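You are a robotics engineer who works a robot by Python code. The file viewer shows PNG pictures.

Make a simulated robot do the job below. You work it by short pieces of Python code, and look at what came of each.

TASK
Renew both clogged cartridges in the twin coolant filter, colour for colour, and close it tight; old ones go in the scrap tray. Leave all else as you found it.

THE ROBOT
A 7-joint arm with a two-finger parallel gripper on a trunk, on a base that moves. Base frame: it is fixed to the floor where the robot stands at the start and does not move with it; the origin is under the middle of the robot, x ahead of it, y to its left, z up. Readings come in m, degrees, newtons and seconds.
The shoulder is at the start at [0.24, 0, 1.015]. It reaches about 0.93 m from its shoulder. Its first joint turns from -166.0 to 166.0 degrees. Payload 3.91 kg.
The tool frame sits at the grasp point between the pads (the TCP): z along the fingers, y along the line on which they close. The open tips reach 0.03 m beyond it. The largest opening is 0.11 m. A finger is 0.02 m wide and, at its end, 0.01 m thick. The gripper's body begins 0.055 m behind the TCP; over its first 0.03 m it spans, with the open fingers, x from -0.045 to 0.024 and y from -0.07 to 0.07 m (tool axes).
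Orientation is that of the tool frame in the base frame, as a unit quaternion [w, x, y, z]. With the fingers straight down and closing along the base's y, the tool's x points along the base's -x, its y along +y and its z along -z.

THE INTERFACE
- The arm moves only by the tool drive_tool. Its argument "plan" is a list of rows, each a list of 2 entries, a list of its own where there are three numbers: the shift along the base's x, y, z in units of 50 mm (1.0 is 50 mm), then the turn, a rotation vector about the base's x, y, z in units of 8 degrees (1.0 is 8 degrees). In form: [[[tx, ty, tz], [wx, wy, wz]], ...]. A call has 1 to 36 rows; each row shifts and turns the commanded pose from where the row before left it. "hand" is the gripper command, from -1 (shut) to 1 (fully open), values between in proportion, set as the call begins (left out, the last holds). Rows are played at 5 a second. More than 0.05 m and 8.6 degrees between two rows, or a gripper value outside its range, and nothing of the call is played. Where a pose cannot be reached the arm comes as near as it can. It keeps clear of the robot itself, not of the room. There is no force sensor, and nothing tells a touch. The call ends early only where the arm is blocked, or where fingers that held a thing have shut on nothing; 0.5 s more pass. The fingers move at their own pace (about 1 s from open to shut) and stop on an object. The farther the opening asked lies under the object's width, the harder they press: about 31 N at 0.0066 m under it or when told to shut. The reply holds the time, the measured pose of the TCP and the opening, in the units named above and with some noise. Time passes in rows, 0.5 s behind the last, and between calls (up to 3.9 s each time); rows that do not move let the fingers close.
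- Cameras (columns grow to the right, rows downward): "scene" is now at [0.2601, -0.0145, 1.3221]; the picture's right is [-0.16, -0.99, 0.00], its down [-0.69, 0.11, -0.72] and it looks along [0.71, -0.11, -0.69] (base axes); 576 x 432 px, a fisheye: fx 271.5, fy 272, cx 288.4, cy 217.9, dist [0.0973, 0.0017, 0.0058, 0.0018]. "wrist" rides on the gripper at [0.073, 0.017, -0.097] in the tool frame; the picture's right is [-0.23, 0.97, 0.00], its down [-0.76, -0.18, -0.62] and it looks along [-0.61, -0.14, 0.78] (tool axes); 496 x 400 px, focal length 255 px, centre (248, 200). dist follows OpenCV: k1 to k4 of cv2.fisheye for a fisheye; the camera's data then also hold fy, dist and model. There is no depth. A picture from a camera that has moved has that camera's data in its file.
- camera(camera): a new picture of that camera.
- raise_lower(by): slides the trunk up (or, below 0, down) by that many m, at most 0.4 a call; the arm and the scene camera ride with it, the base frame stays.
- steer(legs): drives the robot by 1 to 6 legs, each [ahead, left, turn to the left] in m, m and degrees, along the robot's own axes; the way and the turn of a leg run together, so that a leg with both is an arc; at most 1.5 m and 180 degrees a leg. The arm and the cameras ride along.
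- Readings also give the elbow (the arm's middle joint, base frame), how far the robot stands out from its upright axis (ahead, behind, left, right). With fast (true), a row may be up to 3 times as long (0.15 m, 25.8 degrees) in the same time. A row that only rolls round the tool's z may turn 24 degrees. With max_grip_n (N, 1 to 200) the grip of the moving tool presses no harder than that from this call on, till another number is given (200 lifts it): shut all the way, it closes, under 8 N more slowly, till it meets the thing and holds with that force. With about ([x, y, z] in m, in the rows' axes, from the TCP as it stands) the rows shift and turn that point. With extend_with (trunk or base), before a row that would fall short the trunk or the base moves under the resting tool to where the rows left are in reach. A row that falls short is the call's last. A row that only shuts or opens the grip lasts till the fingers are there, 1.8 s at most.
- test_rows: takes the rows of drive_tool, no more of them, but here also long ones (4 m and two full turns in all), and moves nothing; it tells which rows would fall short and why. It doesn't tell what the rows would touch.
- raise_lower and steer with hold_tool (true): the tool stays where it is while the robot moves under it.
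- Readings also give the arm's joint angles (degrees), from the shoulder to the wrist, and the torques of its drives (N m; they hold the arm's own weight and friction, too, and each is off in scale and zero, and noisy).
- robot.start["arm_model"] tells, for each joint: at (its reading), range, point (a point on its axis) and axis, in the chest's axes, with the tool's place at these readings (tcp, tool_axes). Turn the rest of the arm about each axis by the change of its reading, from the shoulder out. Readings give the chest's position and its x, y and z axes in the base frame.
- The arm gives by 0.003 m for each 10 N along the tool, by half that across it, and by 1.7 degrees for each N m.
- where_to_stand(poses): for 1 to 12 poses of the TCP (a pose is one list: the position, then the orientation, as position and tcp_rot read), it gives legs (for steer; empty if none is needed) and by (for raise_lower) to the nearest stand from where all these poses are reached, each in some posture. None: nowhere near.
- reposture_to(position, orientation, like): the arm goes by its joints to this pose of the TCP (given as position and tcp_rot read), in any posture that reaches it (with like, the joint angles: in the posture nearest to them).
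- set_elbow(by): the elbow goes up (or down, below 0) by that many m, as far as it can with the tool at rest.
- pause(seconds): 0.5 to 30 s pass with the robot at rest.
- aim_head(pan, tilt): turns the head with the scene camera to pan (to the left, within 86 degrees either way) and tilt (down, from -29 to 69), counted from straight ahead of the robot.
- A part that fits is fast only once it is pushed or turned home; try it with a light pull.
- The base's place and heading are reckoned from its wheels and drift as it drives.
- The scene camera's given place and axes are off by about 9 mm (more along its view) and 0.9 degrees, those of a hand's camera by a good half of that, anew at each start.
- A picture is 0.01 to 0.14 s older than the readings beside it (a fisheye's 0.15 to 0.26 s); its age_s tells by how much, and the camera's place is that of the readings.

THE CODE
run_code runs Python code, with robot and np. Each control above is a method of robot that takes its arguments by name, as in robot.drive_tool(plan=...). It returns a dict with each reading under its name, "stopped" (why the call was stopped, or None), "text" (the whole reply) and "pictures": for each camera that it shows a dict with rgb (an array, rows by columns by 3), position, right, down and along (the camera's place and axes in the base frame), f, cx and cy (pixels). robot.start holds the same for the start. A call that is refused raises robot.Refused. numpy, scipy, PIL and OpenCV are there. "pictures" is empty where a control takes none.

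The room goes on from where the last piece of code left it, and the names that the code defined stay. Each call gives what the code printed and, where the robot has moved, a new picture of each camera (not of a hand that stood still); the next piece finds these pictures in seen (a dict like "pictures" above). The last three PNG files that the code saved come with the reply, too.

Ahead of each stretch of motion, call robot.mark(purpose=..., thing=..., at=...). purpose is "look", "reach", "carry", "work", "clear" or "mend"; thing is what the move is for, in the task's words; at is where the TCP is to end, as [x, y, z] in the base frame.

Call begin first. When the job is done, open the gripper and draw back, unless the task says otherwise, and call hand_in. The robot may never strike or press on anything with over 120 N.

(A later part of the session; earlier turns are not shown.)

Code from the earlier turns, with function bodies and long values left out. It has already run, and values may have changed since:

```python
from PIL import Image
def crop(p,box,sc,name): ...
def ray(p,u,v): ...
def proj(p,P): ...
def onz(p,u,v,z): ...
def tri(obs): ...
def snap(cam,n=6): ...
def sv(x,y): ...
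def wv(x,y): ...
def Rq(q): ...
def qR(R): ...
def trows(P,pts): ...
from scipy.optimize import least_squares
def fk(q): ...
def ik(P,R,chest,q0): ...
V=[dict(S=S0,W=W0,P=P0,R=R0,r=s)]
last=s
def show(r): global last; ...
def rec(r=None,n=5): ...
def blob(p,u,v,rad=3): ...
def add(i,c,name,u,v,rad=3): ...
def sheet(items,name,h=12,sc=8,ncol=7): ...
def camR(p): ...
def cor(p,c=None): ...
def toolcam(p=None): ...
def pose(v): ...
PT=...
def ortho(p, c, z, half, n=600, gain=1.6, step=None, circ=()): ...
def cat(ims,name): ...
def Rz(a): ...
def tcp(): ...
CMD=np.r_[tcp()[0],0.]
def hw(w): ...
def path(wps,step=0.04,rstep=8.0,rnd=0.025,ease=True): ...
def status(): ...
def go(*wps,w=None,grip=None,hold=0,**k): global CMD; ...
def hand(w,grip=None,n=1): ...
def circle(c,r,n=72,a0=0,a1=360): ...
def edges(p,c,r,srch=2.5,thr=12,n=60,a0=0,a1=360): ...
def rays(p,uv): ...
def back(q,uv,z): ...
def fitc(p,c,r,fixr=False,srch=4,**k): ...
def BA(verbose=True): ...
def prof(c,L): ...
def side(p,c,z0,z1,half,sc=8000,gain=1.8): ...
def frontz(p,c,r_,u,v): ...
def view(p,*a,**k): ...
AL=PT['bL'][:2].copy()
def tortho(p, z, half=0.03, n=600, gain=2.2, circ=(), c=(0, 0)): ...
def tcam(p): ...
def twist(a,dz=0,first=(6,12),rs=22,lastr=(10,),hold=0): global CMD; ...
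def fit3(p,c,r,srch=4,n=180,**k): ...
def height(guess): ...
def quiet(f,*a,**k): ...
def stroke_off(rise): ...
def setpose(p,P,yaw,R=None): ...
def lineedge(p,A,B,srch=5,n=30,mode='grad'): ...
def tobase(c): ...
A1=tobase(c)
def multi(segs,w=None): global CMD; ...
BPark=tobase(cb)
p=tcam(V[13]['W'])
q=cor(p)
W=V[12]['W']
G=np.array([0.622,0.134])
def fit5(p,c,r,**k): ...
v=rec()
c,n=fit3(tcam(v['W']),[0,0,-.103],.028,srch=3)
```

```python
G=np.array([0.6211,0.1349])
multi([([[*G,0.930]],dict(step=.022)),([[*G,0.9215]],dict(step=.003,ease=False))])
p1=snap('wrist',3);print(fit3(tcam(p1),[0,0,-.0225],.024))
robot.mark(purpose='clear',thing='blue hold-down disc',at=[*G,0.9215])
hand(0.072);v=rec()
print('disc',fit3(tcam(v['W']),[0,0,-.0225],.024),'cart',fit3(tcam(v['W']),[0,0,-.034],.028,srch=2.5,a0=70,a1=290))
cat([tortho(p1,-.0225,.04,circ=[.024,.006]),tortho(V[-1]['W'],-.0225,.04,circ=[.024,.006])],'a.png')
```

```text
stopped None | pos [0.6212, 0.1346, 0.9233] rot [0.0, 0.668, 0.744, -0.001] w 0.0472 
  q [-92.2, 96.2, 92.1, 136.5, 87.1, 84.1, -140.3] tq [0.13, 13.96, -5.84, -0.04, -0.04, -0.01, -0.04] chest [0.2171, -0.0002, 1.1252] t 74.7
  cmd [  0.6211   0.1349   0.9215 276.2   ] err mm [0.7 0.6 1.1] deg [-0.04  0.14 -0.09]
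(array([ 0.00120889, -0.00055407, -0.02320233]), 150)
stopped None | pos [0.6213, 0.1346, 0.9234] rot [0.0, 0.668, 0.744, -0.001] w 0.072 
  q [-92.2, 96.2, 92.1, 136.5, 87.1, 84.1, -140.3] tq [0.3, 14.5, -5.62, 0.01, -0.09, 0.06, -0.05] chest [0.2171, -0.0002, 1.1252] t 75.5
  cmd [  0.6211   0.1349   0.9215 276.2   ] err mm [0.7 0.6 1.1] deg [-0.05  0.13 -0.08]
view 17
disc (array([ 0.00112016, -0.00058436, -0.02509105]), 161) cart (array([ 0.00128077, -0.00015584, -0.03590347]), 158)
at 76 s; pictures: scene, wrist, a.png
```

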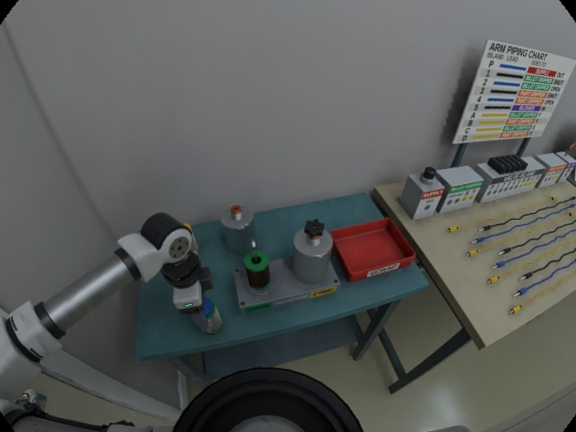

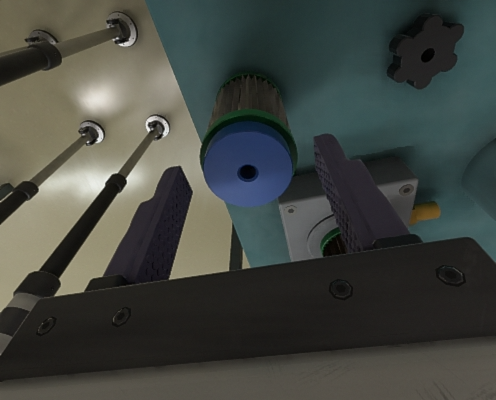

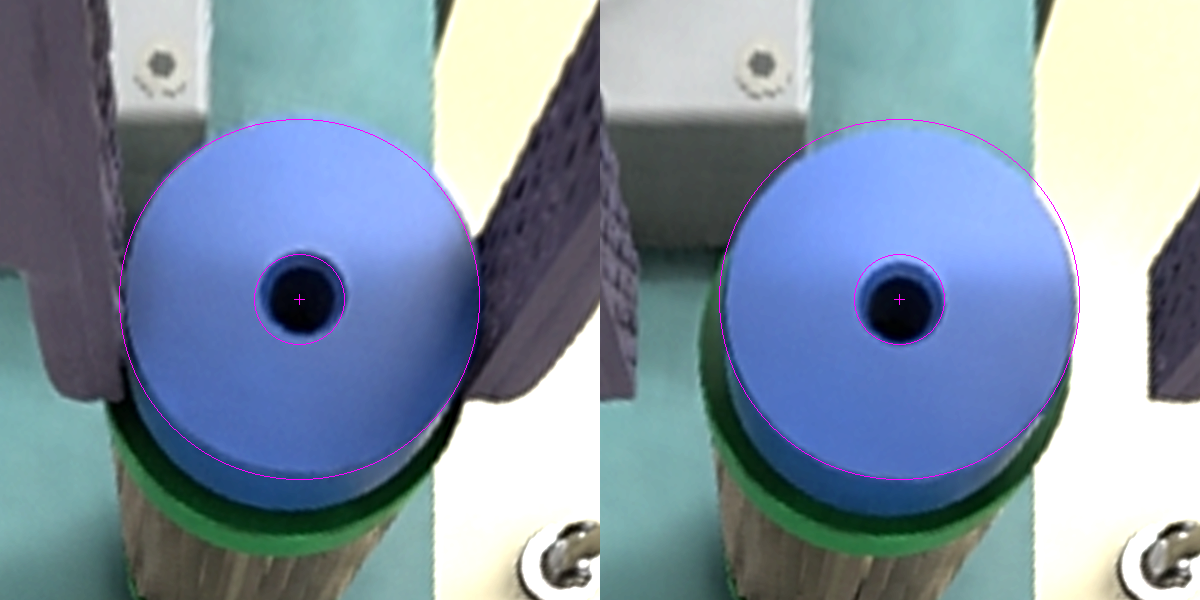

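```python
GN=tobase([.0012,-.0003,-.0357]);print(GN)
print('tray rim',tri([(cor(V[1]['W']),160+352/5-.5,100+555/5-.5),(cor(V[2]['W']),160+302/5-.5,60+622/5-.5),(cor(V[2]['S']),329.5,231.5)]))
cat([ortho(V[17]['S'],[.77,-.31],.845,.15,600,step=.05),ortho(V[17]['S'],[.77,-.31],.801,.15,600,step=.05)],'b.png')
robot.mark(purpose='reach',thing='clogged green cartridge',at=[*A1[:2],0.950])
go([*G,1.06],[*A1[:2],1.06],[*A1[:2],0.950],rnd=.03,step=.035)
p1=snap('wrist',3);print(fit3(tcam(p1),[0,0,-.019],.028))
hand(0);v=rec();print(fit3(tcam(v['W']),[0,0,-.019],.028))
```

```text
[0.6212296  0.13370702 0.8858    ]
tray rim (array([ 0.8467, -0.2184,  0.8335]), [0.0009, 0.0006, 0.0003])
stopped None | pos [0.7054, 0.0026, 0.9513] rot [0.0, 0.668, 0.744, -0.001] w 0.072 
  q [-63.8, 104.2, 92.1, 126.1, 79.5, 80.1, -157.3] tq [0.07, 14.93, -6.12, -0.64, -0.06, 0.0, -0.06] chest [0.2171, -0.0003, 1.1248] t 78.5
  cmd [  0.7055   0.003    0.95   276.2   ] err mm [1.5 1.  1. ] deg [-0.02  0.16 -0.09]
(array([ 0.00009243, -0.00020366, -0.01908128]), 112)
stopped None | pos [0.7054, 0.0027, 0.9514] rot [0.0, 0.668, 0.744, -0.001] w 0.0551 
  q [-63.9, 104.2, 92.1, 126.2, 79.5, 80.0, -157.3] tq [0.28, 15.11, -6.0, -0.77, -0.09, 0.08, -0.04] chest [0.2171, -0.0002, 1.1248] t 79.7
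  cmd [  0.7055   0.003    0.95   276.2   ] err mm [1.6 1.1 1.1] deg [-0.03  0.15 -0.09]
view 18
(array([ 0.00161055, -0.00056165, -0.02065099]), 117)
at 80 s; pictures: scene, wrist, b.png
```

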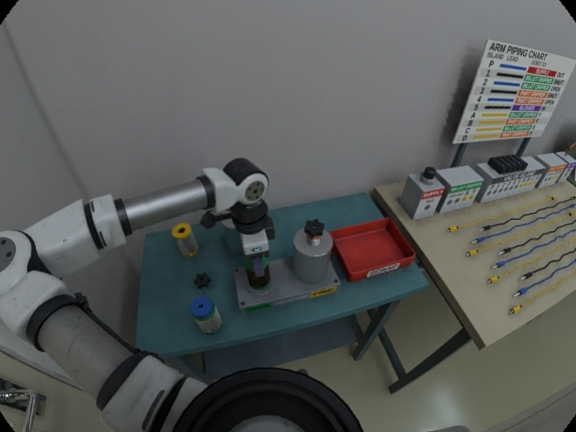

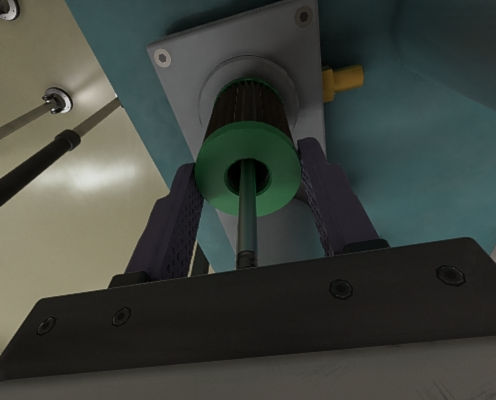

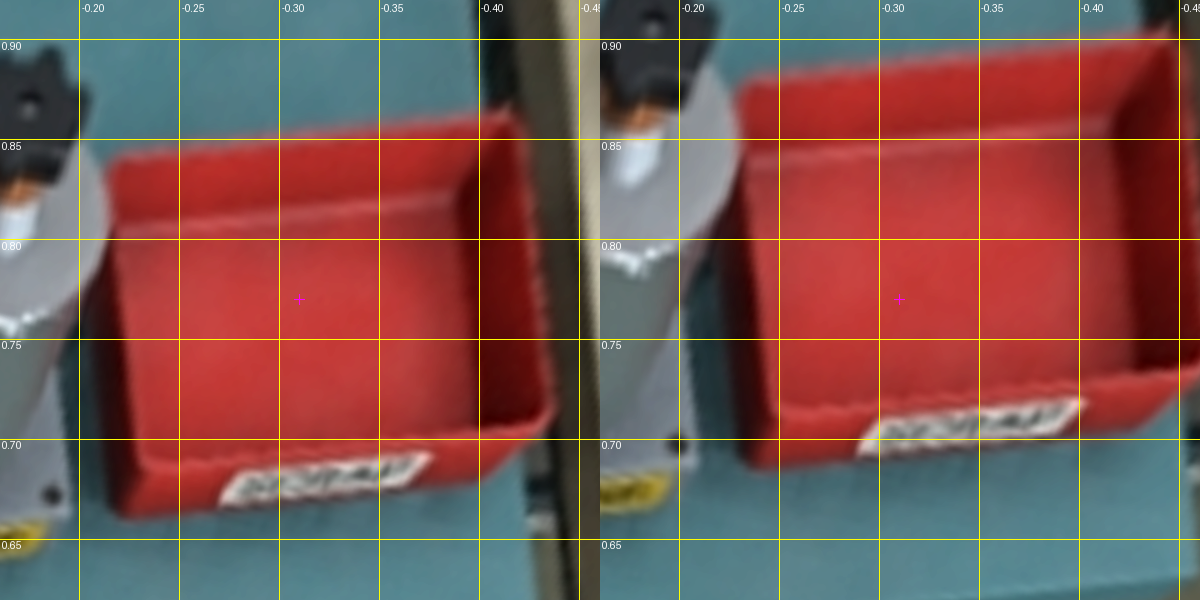

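```python
T1=np.array([0.78,-0.368])
robot.mark(purpose='carry',thing='clogged green cartridge, to the scrap tray',at=[*T1,0.908])
multi([([[*A1[:2],0.974]],dict(step=.008,ease=False)),([[*A1[:2],1.135]],dict(step=.03))])
v=rec();print(fit3(tcam(v['W']),[0,0,-.019],.028))
view(v['S'],(205,175,305,315),7,'b.png',gain=1.8)
view(v['W'],(160,10,340,230),5,'a.png',gain=1.8)
```

```text
stopped None | pos [0.7052, 0.0029, 1.1365] rot [0.0, 0.668, 0.744, -0.001] w 0.0551 
  q [-66.1, 115.3, 70.4, 115.5, 58.7, 95.1, -151.5] tq [0.01, 14.01, -5.99, -2.54, -0.05, 0.0, -0.07] chest [0.2178, -0.0004, 1.1269] t 82.3
  cmd [  0.7055   0.003    1.135  276.2   ] err mm [ 1.  -0.2  0.1] deg [-0.03  0.2  -0.11]
view 19
(array([ 0.00160165, -0.00062213, -0.02059405]), 147)
at 82 s; pictures: scene, wrist, b.png, a.png
```

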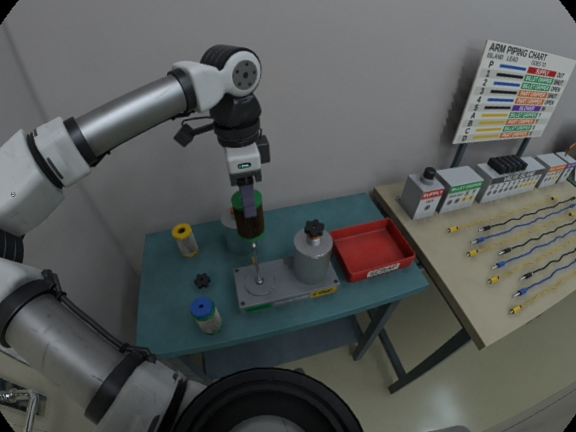

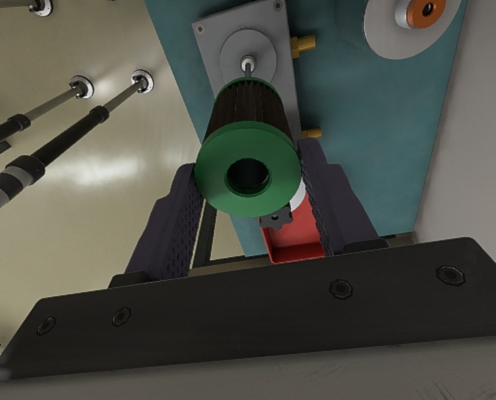

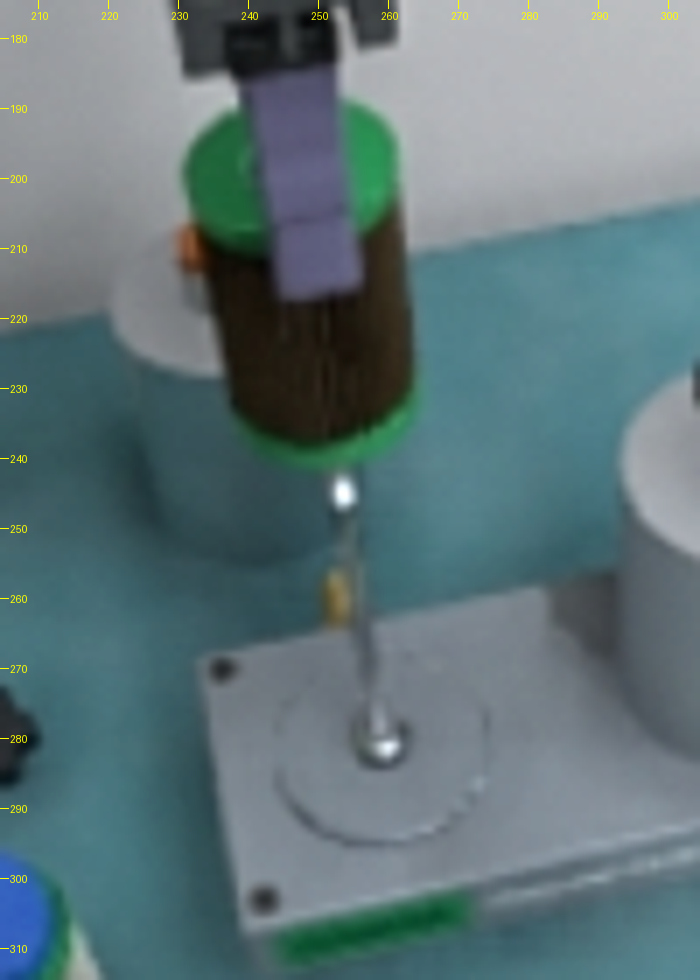

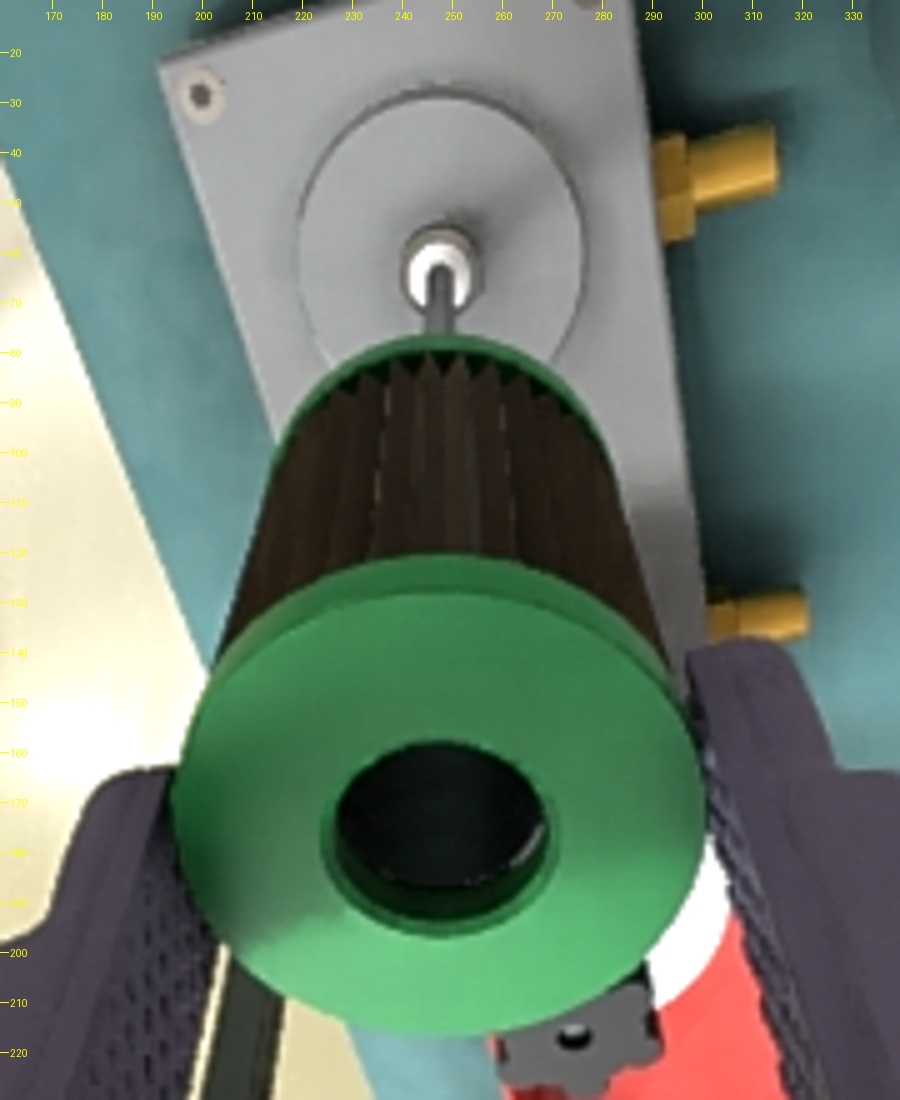

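```python
multi([([[.76,-.26,1.135,250],[*T1,1.06,235],[*T1,0.920,235]],dict(step=.04,rnd=.06)),([[*T1,0.908]],dict(step=.004,ease=False))])
v=rec();print(fit3(tcam(v['W']),[0,0,-.02],.028))
```

```text
stopped None | pos [0.782, -0.3678, 0.911] rot [0.0, 0.886, 0.463, 0.0] w 0.0551 
  q [-1.7, 96.7, 99.1, 81.5, 82.0, 82.0, -133.8] tq [0.92, 19.45, -5.44, -0.52, -0.09, 0.02, -0.02] chest [0.2178, -0.0, 1.1247] t 86.2
  cmd [  0.78   -0.368   0.908 235.   ] err mm [1.  1.1 3.2] deg [-0.02  0.04  0.07]
view 20
(array([ 0.0014926 , -0.00058589, -0.02029004]), 166)
at 86 s; pictures: scene, wrist
```

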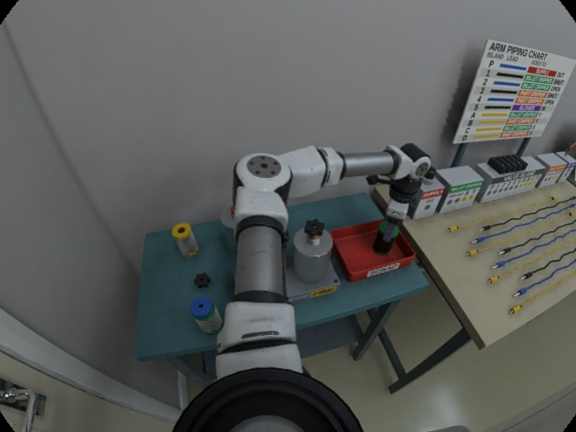

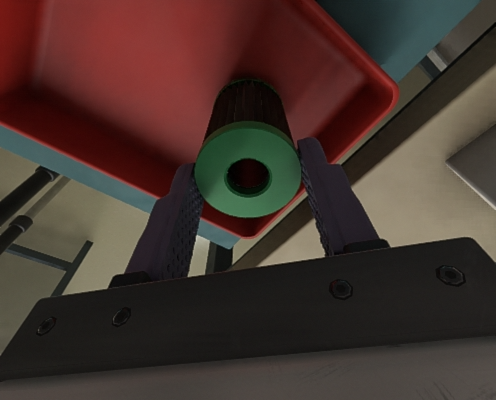

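```python
robot.mark(purpose='clear',thing='clogged green cartridge',at=[*T1,0.908])
hand(0.074);p1=snap('wrist',3);print(fit3(tcam(p1),[0,0,-.02],.028))
robot.mark(purpose='reach',thing='new green cartridge',at=[*GN[:2],0.906])
go([*T1,1.07,235],[*GN[:2],1.06,276.2],[*GN[:2],0.9058,276.2],rnd=.06,step=.042)
v=rec()
print('disc',fit3(tcam(v['W']),[0,0,-.0095],.024),'cart',fit3(tcam(v['W']),[0,0,-.02],.028,srch=2.5,a0=70,a1=290))
cat([tortho(V[-1]['W'],-.0095,.04,circ=[.024,.006]),tortho(V[-1]['W'],-.02,.04,circ=[.028])],'a.png')
```

```text
stopped None | pos [0.7815, -0.3663, 0.9087] rot [-0.001, 0.886, 0.463, -0.001] w 0.0741 
  q [-1.7, 96.5, 99.2, 81.5, 82.0, 81.9, -133.8] tq [-0.31, 22.6, -6.55, -0.35, -0.02, -0.03, -0.08] chest [0.218, -0.0001, 1.1245] t 87.0
  cmd [  0.78   -0.368   0.908 235.   ] err mm [0.6 2.3 0.7] deg [-0.02  0.07 -0.02]
(array([-0.00368519,  0.00063218, -0.01394903]), 70)
stopped None | pos [0.6218, 0.1337, 0.9063] rot [0.0, 0.668, 0.744, 0.002] w 0.0741 
  q [-92.0, 92.1, 93.4, 136.7, 91.2, 86.1, -140.9] tq [0.87, 13.6, -5.42, 0.17, 0.01, -0.04, -0.04] chest [0.2177, 0.0001, 1.1258] t 91.6
  cmd [  0.6212   0.1337   0.9058 276.2   ] err mm [-0.1  1.2  0.3] deg [ 0.07 -0.13 -0.12]
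view 21
disc (array([ 0.00018392, -0.00062037, -0.00913224]), 168) cart (array([ 0.00016475, -0.00018365, -0.01958146]), 153)
at 92 s; pictures: scene, wrist, a.png
```

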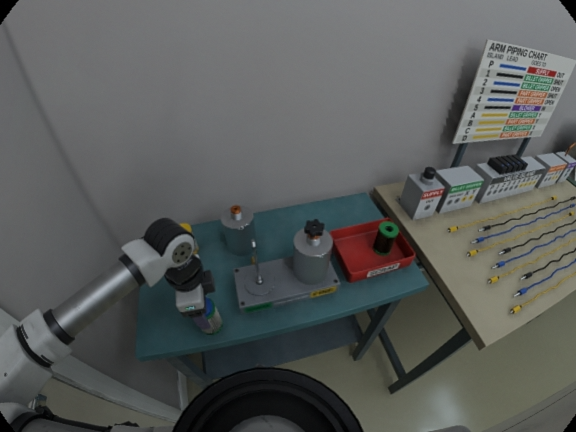

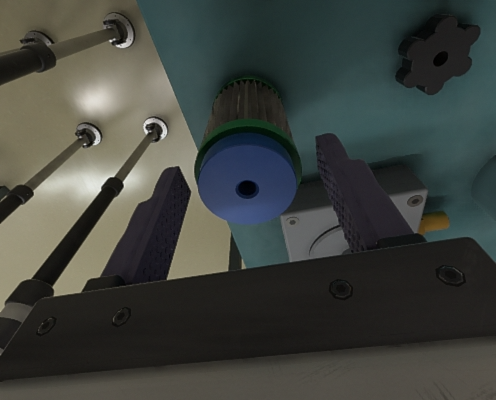

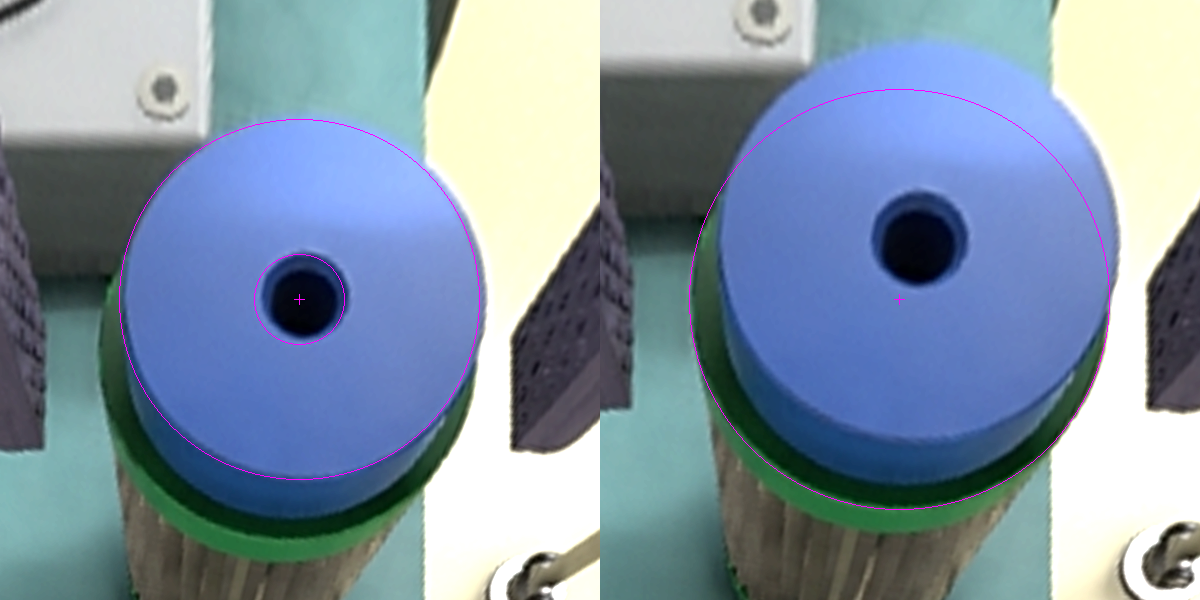

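```python
hand(0)
robot.mark(purpose='carry',thing='new green cartridge, onto the coarse filter rod',at=[*A1[:2],0.949])
go([*GN[:2],1.14],[*A1[:2],1.14],[*A1[:2],1.122],rnd=.04,step=.032)
v=rec()
def seat(p,names,A,zp):
    # axis of the rod in the tool frame, from the plate's screws
    pp=setpose(p,CMD[:3],CMD[3]);q=cor(pp);o=[]
    for n in names:
        uv=proj(q,PT[n])[0]
        if 5<uv[1]<395 and 5<uv[0]<490:
            b=blob(p,*uv,3.5);o.append(onz(q,*b,zp)[:2]-PT[n][:2]+A)
    return np.round(o,4)
print('disc',fit3(tcam(v['W']),[0,0,-.0095],.024),'foot',fitc(tcam(v['W']),[0,0,-.1095],.028,fixr=True,srch=2.5,a0=110,a1=230)[0],fitc(tcam(V[18]['W']),[0,0,-.1095],.028,fixr=True,srch=2.5,a0=110,a1=230)[0])
print(seat(v['W'],['sL','sB'],AL,.8375))
view(v['S'],(205,175,305,315),7,'b.png',gain=1.8)
```

```text
stopped None | pos [0.6219, 0.1336, 0.9061] rot [0.0, 0.668, 0.744, 0.002] w 0.055 
  q [-92.0, 92.1, 93.4, 136.7, 91.2, 86.1, -140.9] tq [0.37, 14.13, -5.6, 0.37, -0.09, 0.04, -0.05] chest [0.2177, 0.0001, 1.1257] t 92.9
  cmd [  0.6212   0.1337   0.9058 276.2   ] err mm [0.  1.2 0.2] deg [ 0.07 -0.14 -0.12]
stopped None | pos [0.7064, 0.0023, 1.1218] rot [0.0, 0.668, 0.745, 0.001] w 0.055 
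  q [-66.3, 115.1, 71.9, 116.8, 59.7, 93.4, -151.8] tq [-0.03, 13.78, -6.23, -2.62, -0.05, 0.05, -0.05] chest [0.2177, 0.0001, 1.1257] t 96.1
  cmd [  0.7055   0.003    1.122  276.2   ] err mm [0.8 0.7 2.1] deg [ 0.1  -0.16 -0.03]
view 22
disc (array([-0.00001546, -0.00078747, -0.00860926]), 155) foot [-0.00021034 -0.00046829 -0.1095    ] [ 0.00068387 -0.00091854 -0.1095    ]
[[0.7039 0.003 ]]
at 96 s; pictures: scene, wrist, b.png
```

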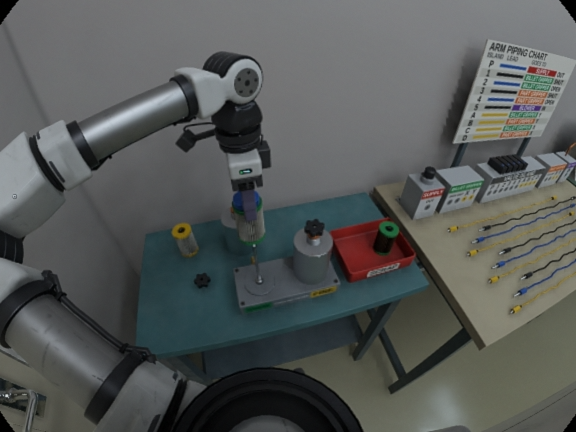

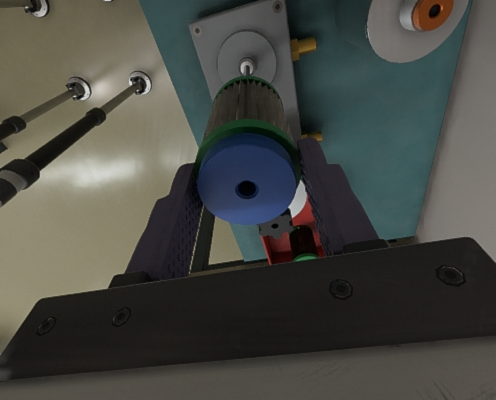

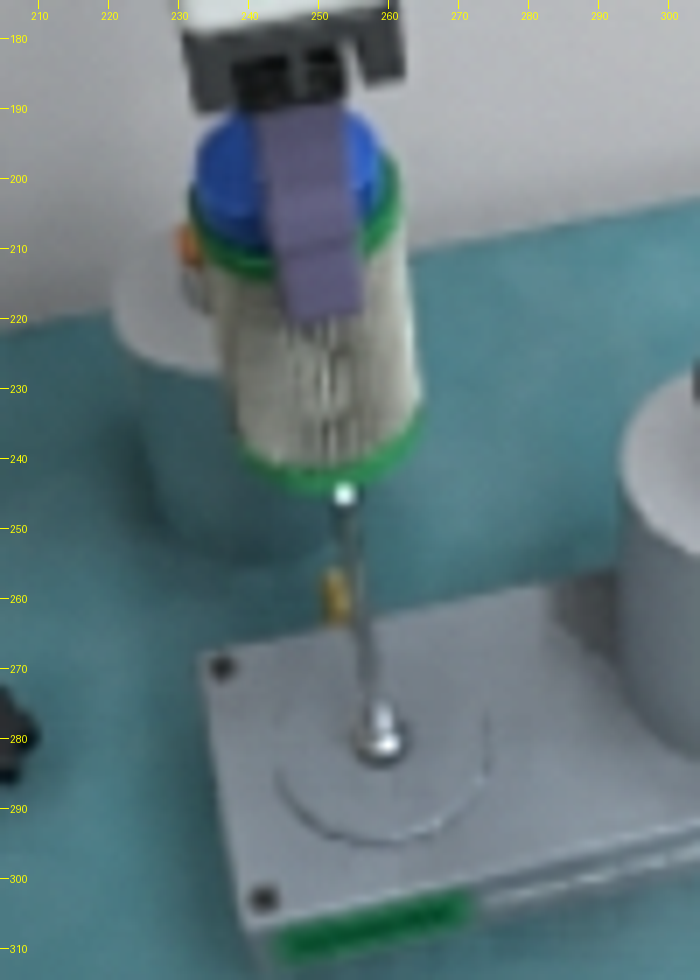

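```python
multi([([[*A1[:2],1.026]],dict(step=.025)),([[*A1[:2],1.016]],dict(step=.003,ease=False))])
p1=snap('wrist',3);c,n=fit3(tcam(p1),[0,0,-.009],.024);print(c,n)
if n>130 and abs(c[2]+.0088)<.001:
    multi([([[*A1[:2],0.966]],dict(step=.016)),([[*A1[:2],0.9475]],dict(step=.004,ease=False))])
    v=rec();print('disc',fit3(tcam(v['W']),[0,0,-.009],.024))
    print([blob(V[i]['W'],163,58,4) for i in (18,-1)],[blob(V[i]['W'],305,17,4) for i in (18,-1)])
cat([tortho(p1,-.009,.04,circ=[.024,.006]),tortho(V[-1]['W'],-.009,.04,circ=[.024])],'a.png')
view(V[-1]['W'],(150,10,340,270),4,'b.png',gain=1.8)
```

```text
stopped None | pos [0.7071, 0.003, 1.0165] rot [0.0, 0.668, 0.745, 0.001] w 0.055 
  q [-65.4, 109.0, 84.0, 124.3, 71.1, 84.2, -155.2] tq [0.41, 15.11, -6.34, -1.63, -0.07, 0.02, -0.06] chest [0.2179, 0.0001, 1.1262] t 98.4
  cmd [  0.7055   0.003    1.016  276.2   ] err mm [ 0.9 -0.2  0.9] deg [ 0.05 -0.08 -0.02]
[ 0.00075118 -0.00102681 -0.00870895] 166
stopped None | pos [0.7044, 0.0025, 0.9519] rot [0.0, 0.668, 0.745, 0.002] w 0.055 
  q [-63.7, 105.4, 92.9, 126.3, 79.3, 78.7, -157.4] tq [0.09, 13.65, -4.49, -0.72, -0.19, 0.08, 0.02] chest [0.2176, 0.0006, 1.1258] t 100.7
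  cmd [  0.7055   0.003    0.9475 276.2   ] err mm [0.7 0.2 4.1] deg [ 0.09 -0.16  0.04]
view 23
disc (array([ 0.00116229, -0.00087755, -0.00847975]), 144)
[(np.float64(162.06142895030732), np.float64(57.842604795805386)), (np.float64(161.83841689258543), np.float64(57.77399196796146))] [(np.float64(303.36914596677514), np.float64(16.28650130261291)), (np.float64(302.73072359786056), np.float64(16.40213517599827))]
at 101 s; pictures: scene, wrist, a.png, b.png
```

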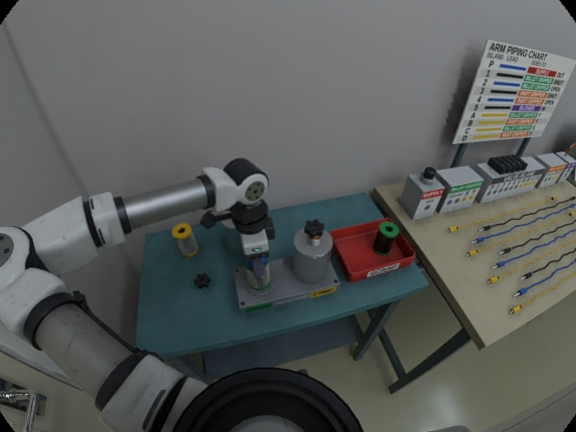

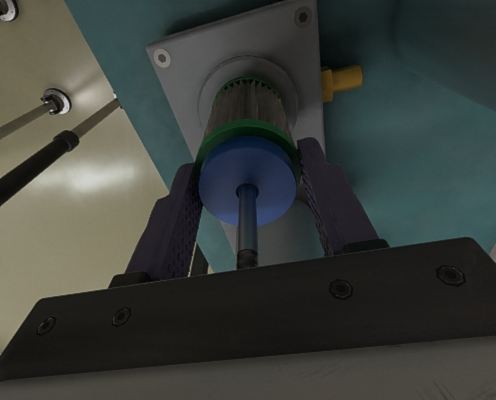

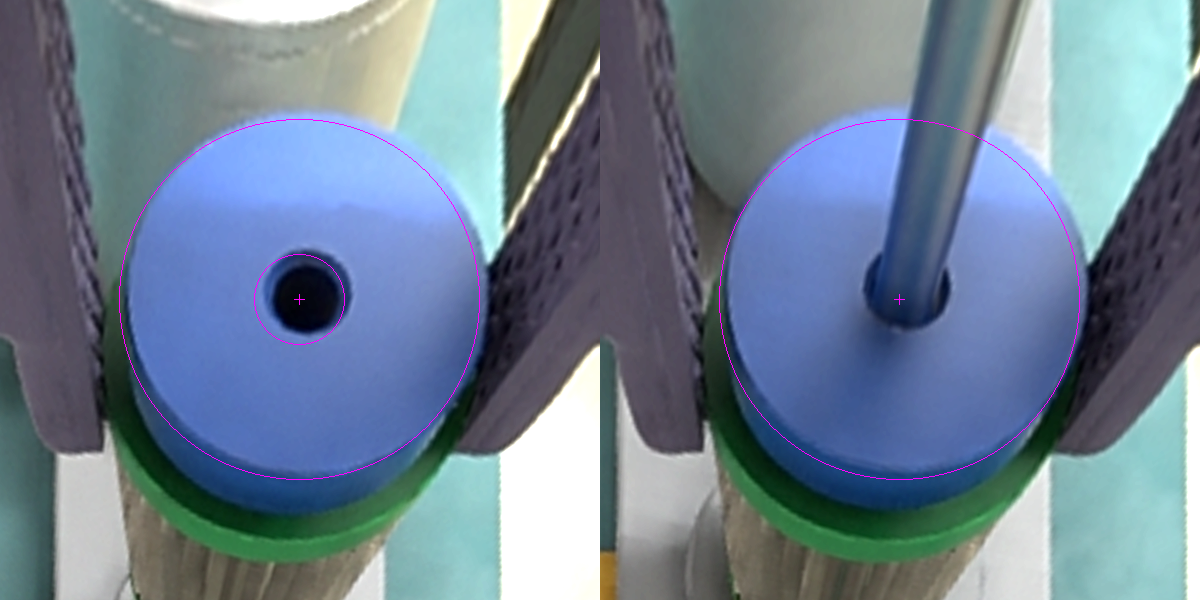

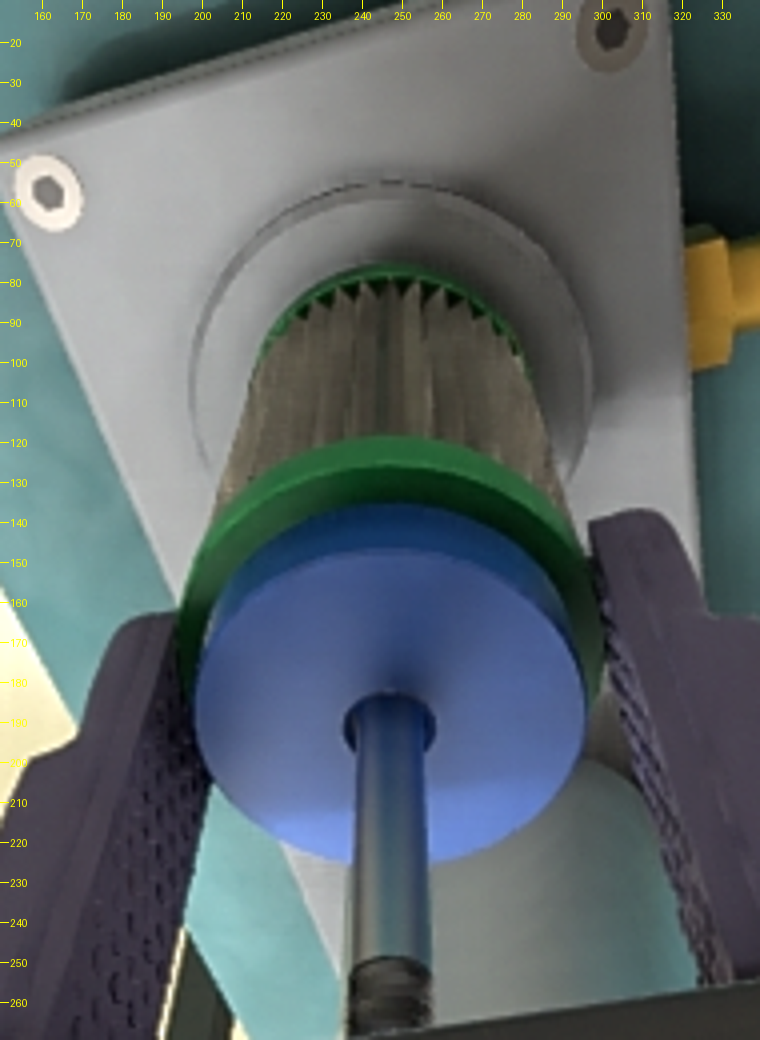

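```python
robot.mark(purpose='clear',thing='new green cartridge',at=[*A1[:2],0.950])
go([*A1[:2],0.950],w=0.066,hold=2)
p1=snap('wrist',3);print('disc',fit3(tcam(p1),[0,0,-.009],.024));assert last['grip_width']>.062
print(BPark)
robot.mark(purpose='reach',thing='green (coarse) filter bowl',at=[*BPark[:2],BPark[2]+.0338])
go([*A1[:2],1.06],[*BPark[:2],1.06],[*BPark[:2],BPark[2]+.0338],rnd=.03,step=.035)
v=rec();print(fit3(tcam(v['W']),[0,0,-.0338],.045))
cat([tortho(V[10]['W'],-.004,.02,gain=1.4,circ=[.0138,.0052]),tortho(v['W'],-.0045,.02,gain=1.4,circ=[.0138,.0052])],'a.png')
cat([Image.fromarray(np.clip(V[i]['S']['rgb']*1.7,0,255).astype(np.uint8)).crop((225,225,295,305)).resize((560,640),Image.BICUBIC) for i in(12,-1)],'b.png')
```

```text
stopped None | pos [0.7059, 0.0034, 0.9496] rot [0.0, 0.668, 0.745, 0.002] w 0.0661 
  q [-63.8, 105.4, 92.9, 126.3, 79.3, 78.7, -157.4] tq [0.58, 15.48, -5.95, -0.63, -0.03, 0.02, -0.08] chest [0.2192, 0.001, 1.126] t 101.4
  cmd [  0.7055   0.003    0.95   276.2   ] err mm [ 0.   1.8 -0.7] deg [ 0.06 -0.16  0.01]
disc (array([ 0.00172825, -0.00107597, -0.00726582]), 146)
[0.87199183 0.04515784 0.91596748]
stopped None | pos [0.8736, 0.0453, 0.9509] rot [0.0, 0.668, 0.745, 0.002] w 0.0661 
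  q [-49.7, 100.7, 96.4, 90.5, 79.4, 83.6, -136.0] tq [0.55, 20.37, -6.79, -0.93, -0.08, 0.02, -0.02] chest [0.2192, 0.001, 1.1258] t 104.4
  cmd [  0.872    0.0452   0.9498 276.2   ] err mm [0.8 0.4 0.1] deg [ 0.05 -0.12  0.13]
view 24
(array([ 0.00031424, -0.00135715, -0.03304999]), 131)
at 105 s; pictures: scene, wrist, a.png, b.png
```

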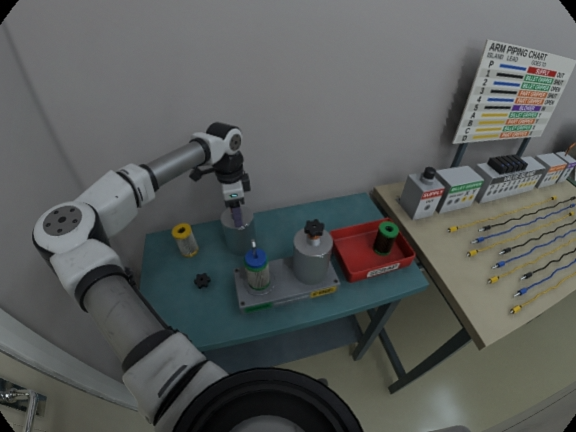

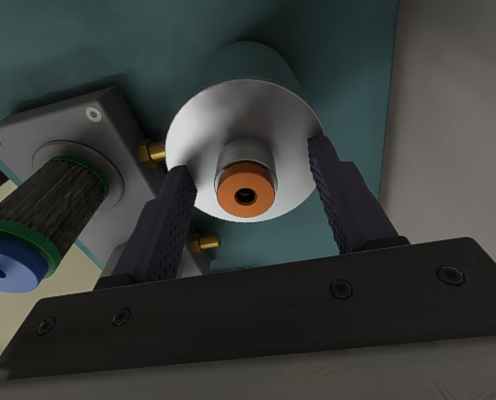

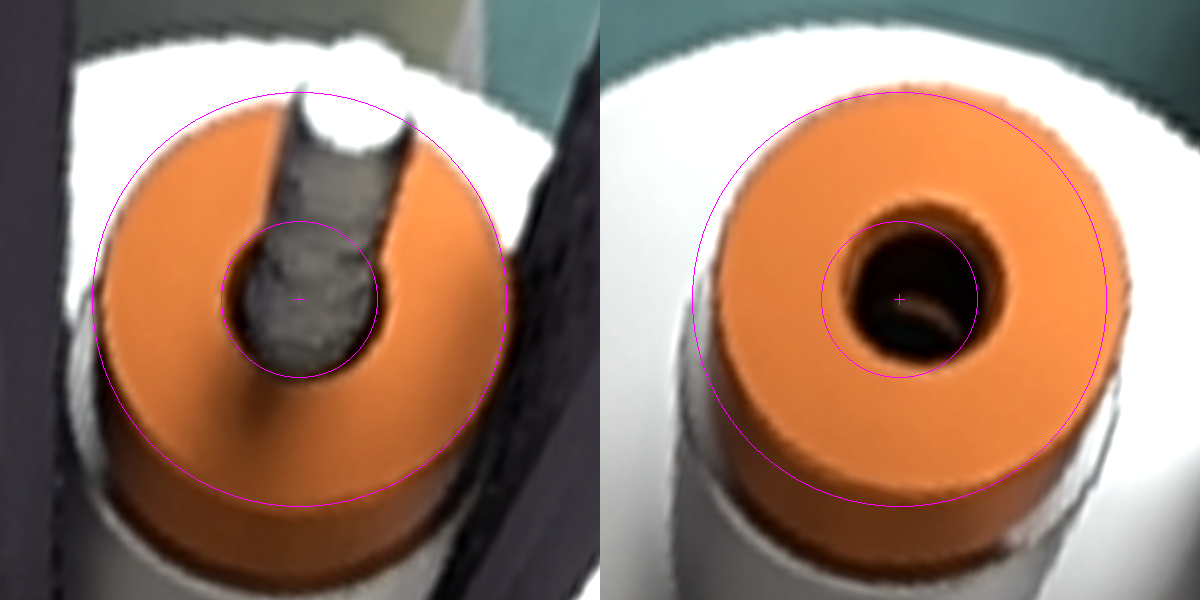

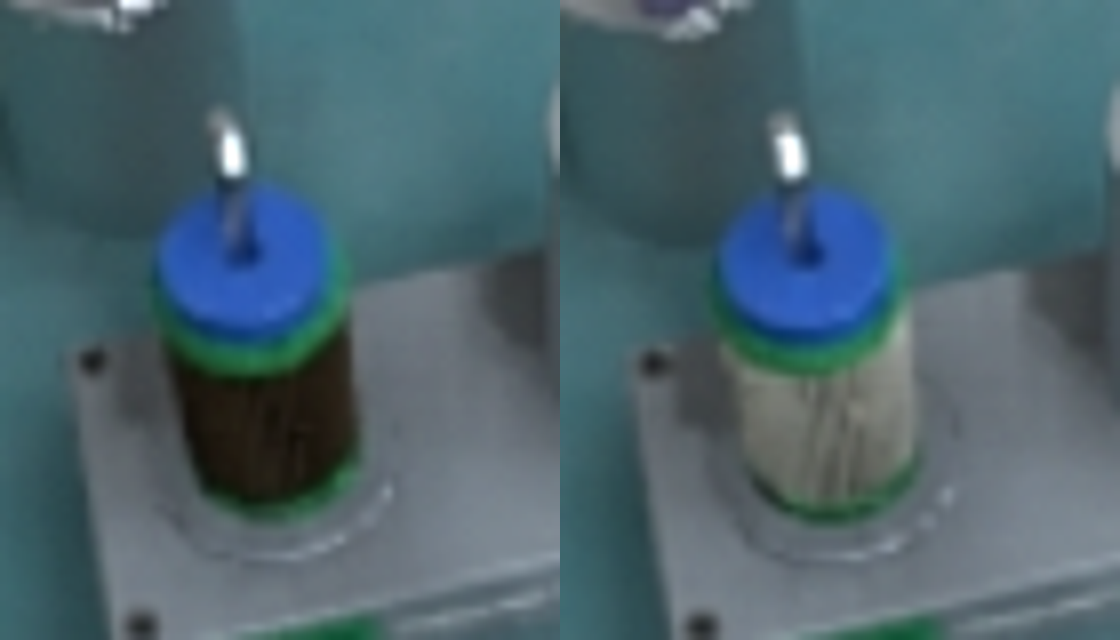

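```python
t=tobase([.0003+.0001,-.00136-.0002,0])
go(t,w=0.04,hold=1);hand(0)
robot.mark(purpose='carry',thing='green (coarse) filter bowl',at=[*A1[:2],0.988])
go([*t[:2],1.178],[*A1[:2],1.178],[*A1[:2],1.058],rnd=.03,step=.03)
v=rec();print(fit3(tcam(v['W']),[0,0,-.0335],.045))
print(seat(v['W'],['sL','sB'],AL,.8375))
cat([tortho(V[10]['W'],-.004,.02,gain=1.4,circ=[.0138,.0052]),tortho(v['W'],-.004,.02,gain=1.4,circ=[.0138,.0052])],'a.png')
```

```text
stopped None | pos [0.8701, 0.0454, 0.9518] rot [0.0, 0.668, 0.745, 0.002] w 0.0401 
  q [-49.9, 100.9, 96.3, 91.0, 79.4, 83.6, -136.2] tq [0.35, 20.53, -6.7, -0.93, -0.07, 0.05, -0.05] chest [0.2192, 0.001, 1.1258] t 105.4
  cmd [  0.8708   0.0446   0.9498 276.2   ] err mm [-0.9  1.1  1.2] deg [ 0.23 -0.1   0.06]
stopped None | pos [0.8704, 0.0455, 0.9518] rot [0.0, 0.668, 0.745, 0.002] w 0.0317 
  q [-49.8, 100.9, 96.3, 90.8, 79.3, 83.7, -136.2] tq [0.22, 20.17, -6.69, -0.61, -0.21, 0.12, -0.06] chest [0.2192, 0.001, 1.1258] t 106.2
  cmd [  0.8708   0.0446   0.9498 276.2   ] err mm [-0.6  1.2  1.2] deg [ 0.22 -0.01  0.07]
stopped None | pos [0.7087, 0.0028, 1.0593] rot [0.0, 0.668, 0.744, 0.0] w 0.0317 
  q [-65.3, 108.8, 77.4, 121.6, 67.5, 90.4, -154.7] tq [0.13, 15.39, -7.05, -2.33, -0.08, 0.03, -0.05] chest [0.2191, -0.0001, 1.1246] t 110.5
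  cmd [  0.7055   0.003    1.058  276.2   ] err mm [ 1.   1.1 -0.1] deg [-0.07 -0.02 -0.1 ]
view 25
(array([ 0.00011492, -0.0001501 , -0.03434507]), 135)
[[0.7042 0.0027]
 [0.7039 0.003 ]]
at 110 s; pictures: scene, wrist, a.png
```

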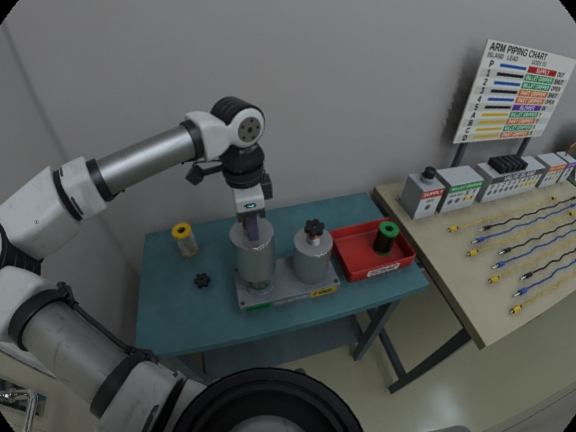

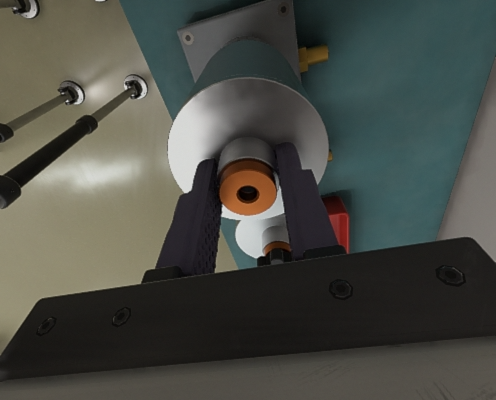

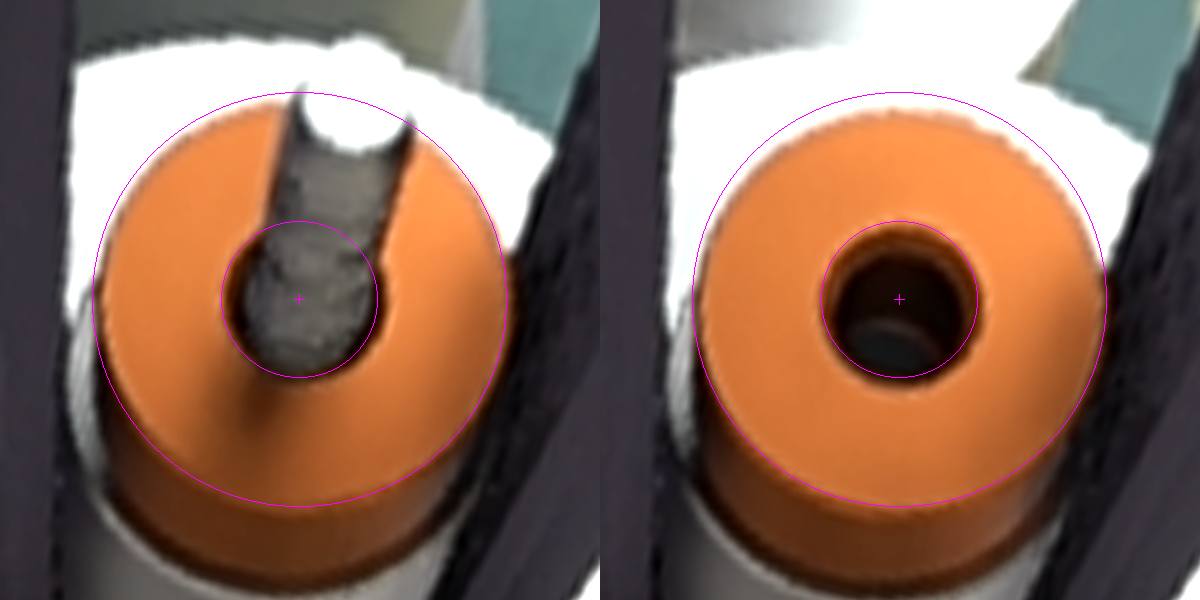

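```python
def axis_tool(p,names,A,yaw,zrel):
    # rod axis in the tool frame (yaw-0 axes) from two screws; height from their spacing
    q=cor(tcam(p));D=[Rz(-yaw)@np.r_[PT[n][:2]-A,0] for n in names]
    B=[blob(p,*proj(q,d+[0,0,zrel])[0],3.5) for d in D]
    o=least_squares(lambda x:np.r_[np.concatenate([proj(q,Rz(x[3])@d+x[:3])[0]-b for d,b in zip(D,B)]),x[3]*1.,(x[2]-zrel)*200],[0,0,zrel,0])
    return (o.x*[1e3,1e3,1e3,1]).round(2)
for i,z in((6,1.0214),(9,1.0414),(10,.990),(13,1.0107),(14,.9642),(15,1.0607),(18,.9513),(25,1.0587)):
    print(i,axis_tool(V[i]['W'],['sL','sB'],AL,276.2,.8375-z))
```

```text
6 [  -0.21    0.18 -183.56    0.22]
9 [   0.8    -0.86 -203.66    0.1 ]
10 [  -0.33    0.57 -152.43    0.25]
13 [  -0.14    0.49 -172.79    0.11]
14 [   0.21   -0.54 -126.79   -0.15]
15 [  -0.49    0.27 -223.08    0.17]
18 [   0.05   -0.07 -113.89    0.02]
25 [   0.12   -1.44 -221.24    0.12]
at 110 s; pictures: none, as the robot has not moved
```

```python
t=CMD[:3]+Rz(CMD[3])@[.0001,-.0017,0]
multi([([[*t[:2],1.054]],dict(step=.003,ease=False)),([[*t[:2],1.030]],dict(step=.004,ease=False))])
p1=snap('wrist',3);c,n=fit3(tcam(p1),[0,0,-.034],.045);print(c,n);a=axis_tool(p1,['sL','sB'],AL,276.2,.8375-1.031);print(a)
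cat([tortho(V[25]['W'],-.005,.02,gain=1.4,circ=[.0138,.0052]),tortho(p1,-.005,.02,gain=1.4,circ=[.0138,.0052])],'a.png')
```

```text
stopped None | pos [0.7055, 0.0036, 1.0302] rot [0.0, 0.668, 0.744, 0.0] w 0.0317 
  q [-65.3, 107.3, 80.7, 123.6, 70.5, 87.9, -155.6] tq [0.39, 15.35, -7.23, -2.03, -0.07, 0.04, -0.03] chest [0.2192, 0.0, 1.1246] t 112.5
  cmd [  0.7039   0.0028   1.03   276.2   ] err mm [ 1.1  1.2 -0.4] deg [-0.    0.04 -0.04]
[ 0.00011501 -0.00012953 -0.03425373] 144
[   0.31    0.35 -192.85    0.21]
at 113 s; pictures: scene, wrist, a.png
```

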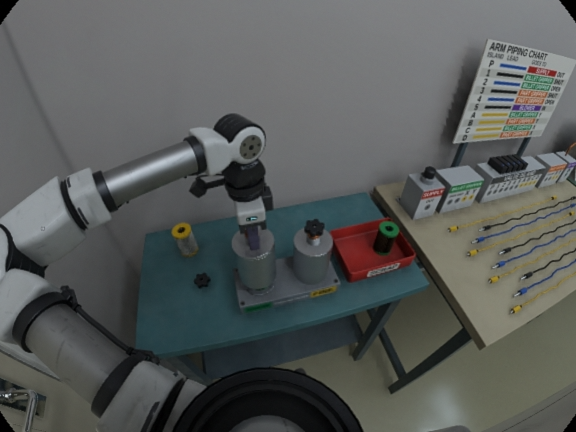

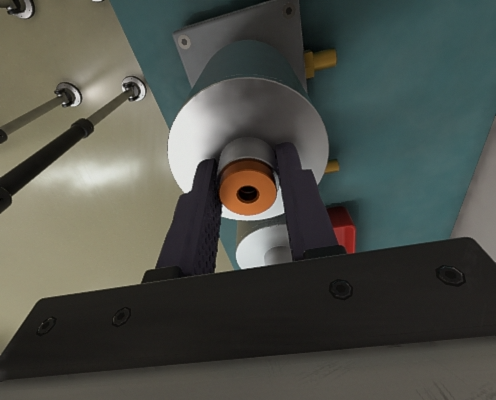

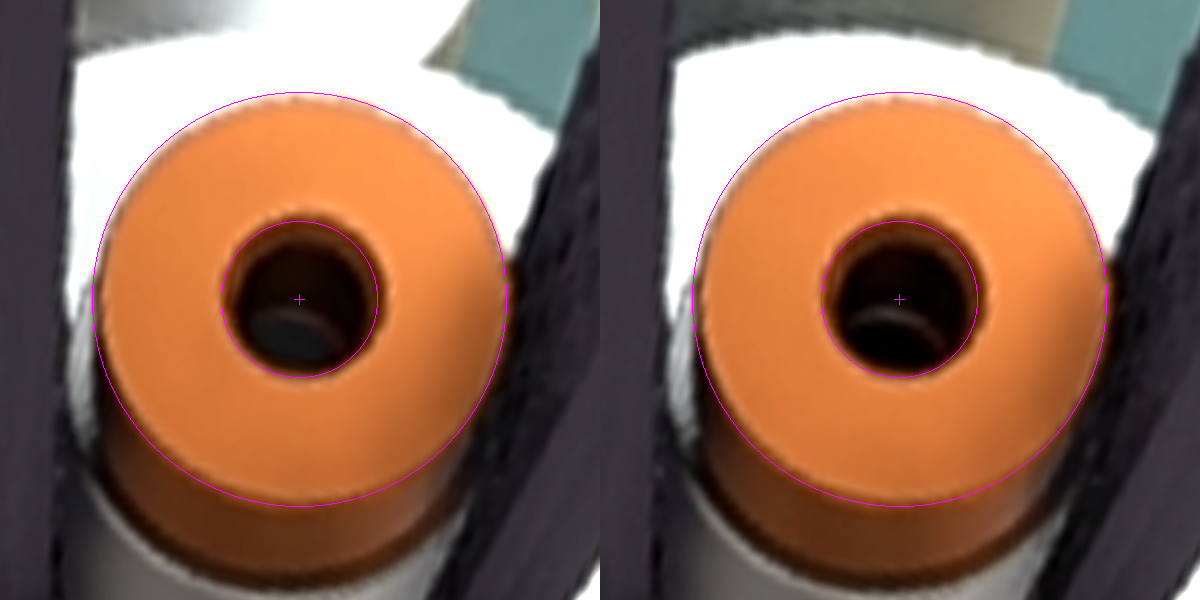

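```python
def ringpos(p,z): return fit3(tcam(p),[0,-.0003,z],.0136,srch=2.5,a0=-100,a1=100)
c0,_=ringpos(p1,-.005)
go([*t[:2],1.008],step=.004,ease=False)
p2=snap('wrist',3);c,n=ringpos(p2,-.005);print(c0,c,n)
if np.linalg.norm(c-c0)<.0015:
    go([*t[:2],0.9885],step=.004,ease=False)
v=rec();print(fit3(tcam(v['W']),[0,0,-.034],.045),axis_tool(v['W'],['sL','sB'],AL,276.2,.8375-.991))
cat([tortho(p2,-.005,.02,gain=1.4,circ=[.0138,.0052]),tortho(v['W'],-.005,.02,gain=1.4,circ=[.0138,.0052])],'a.png')
```

```text
stopped None | pos [0.7052, 0.0038, 1.0081] rot [0.0, 0.668, 0.744, 0.0] w 0.0317 
  q [-65.1, 106.2, 83.6, 124.7, 73.1, 86.0, -156.2] tq [0.16, 15.6, -7.34, -1.75, -0.11, 0.07, -0.05] chest [0.2191, 0.0, 1.1246] t 114.3
  cmd [  0.7039   0.0028   1.008  276.2   ] err mm [0.9 0.3 1.3] deg [ 0.07 -0.06  0.02]
[-0.00204307  0.00031851 -0.00261138] [-0.00211641  0.00029478 -0.00251694] 175
stopped None | pos [0.7055, 0.0035, 0.9918] rot [0.0, 0.668, 0.744, 0.001] w 0.0317 
  q [-64.8, 104.3, 85.5, 125.5, 75.8, 85.3, -156.9] tq [0.67, 14.5, -5.62, -0.84, -0.55, 0.51, -0.02] chest [0.2183, -0.0005, 1.1252] t 115.5
  cmd [  0.7039   0.0028   0.9885 276.2   ] err mm [1.  0.7 2. ] deg [-0.   -0.09 -0.05]
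view 26
(array([ 0.00011427, -0.0001356 , -0.03425623]), 141) [   0.33    0.66 -153.55    0.2 ]
at 116 s; pictures: scene, wrist, a.png
```

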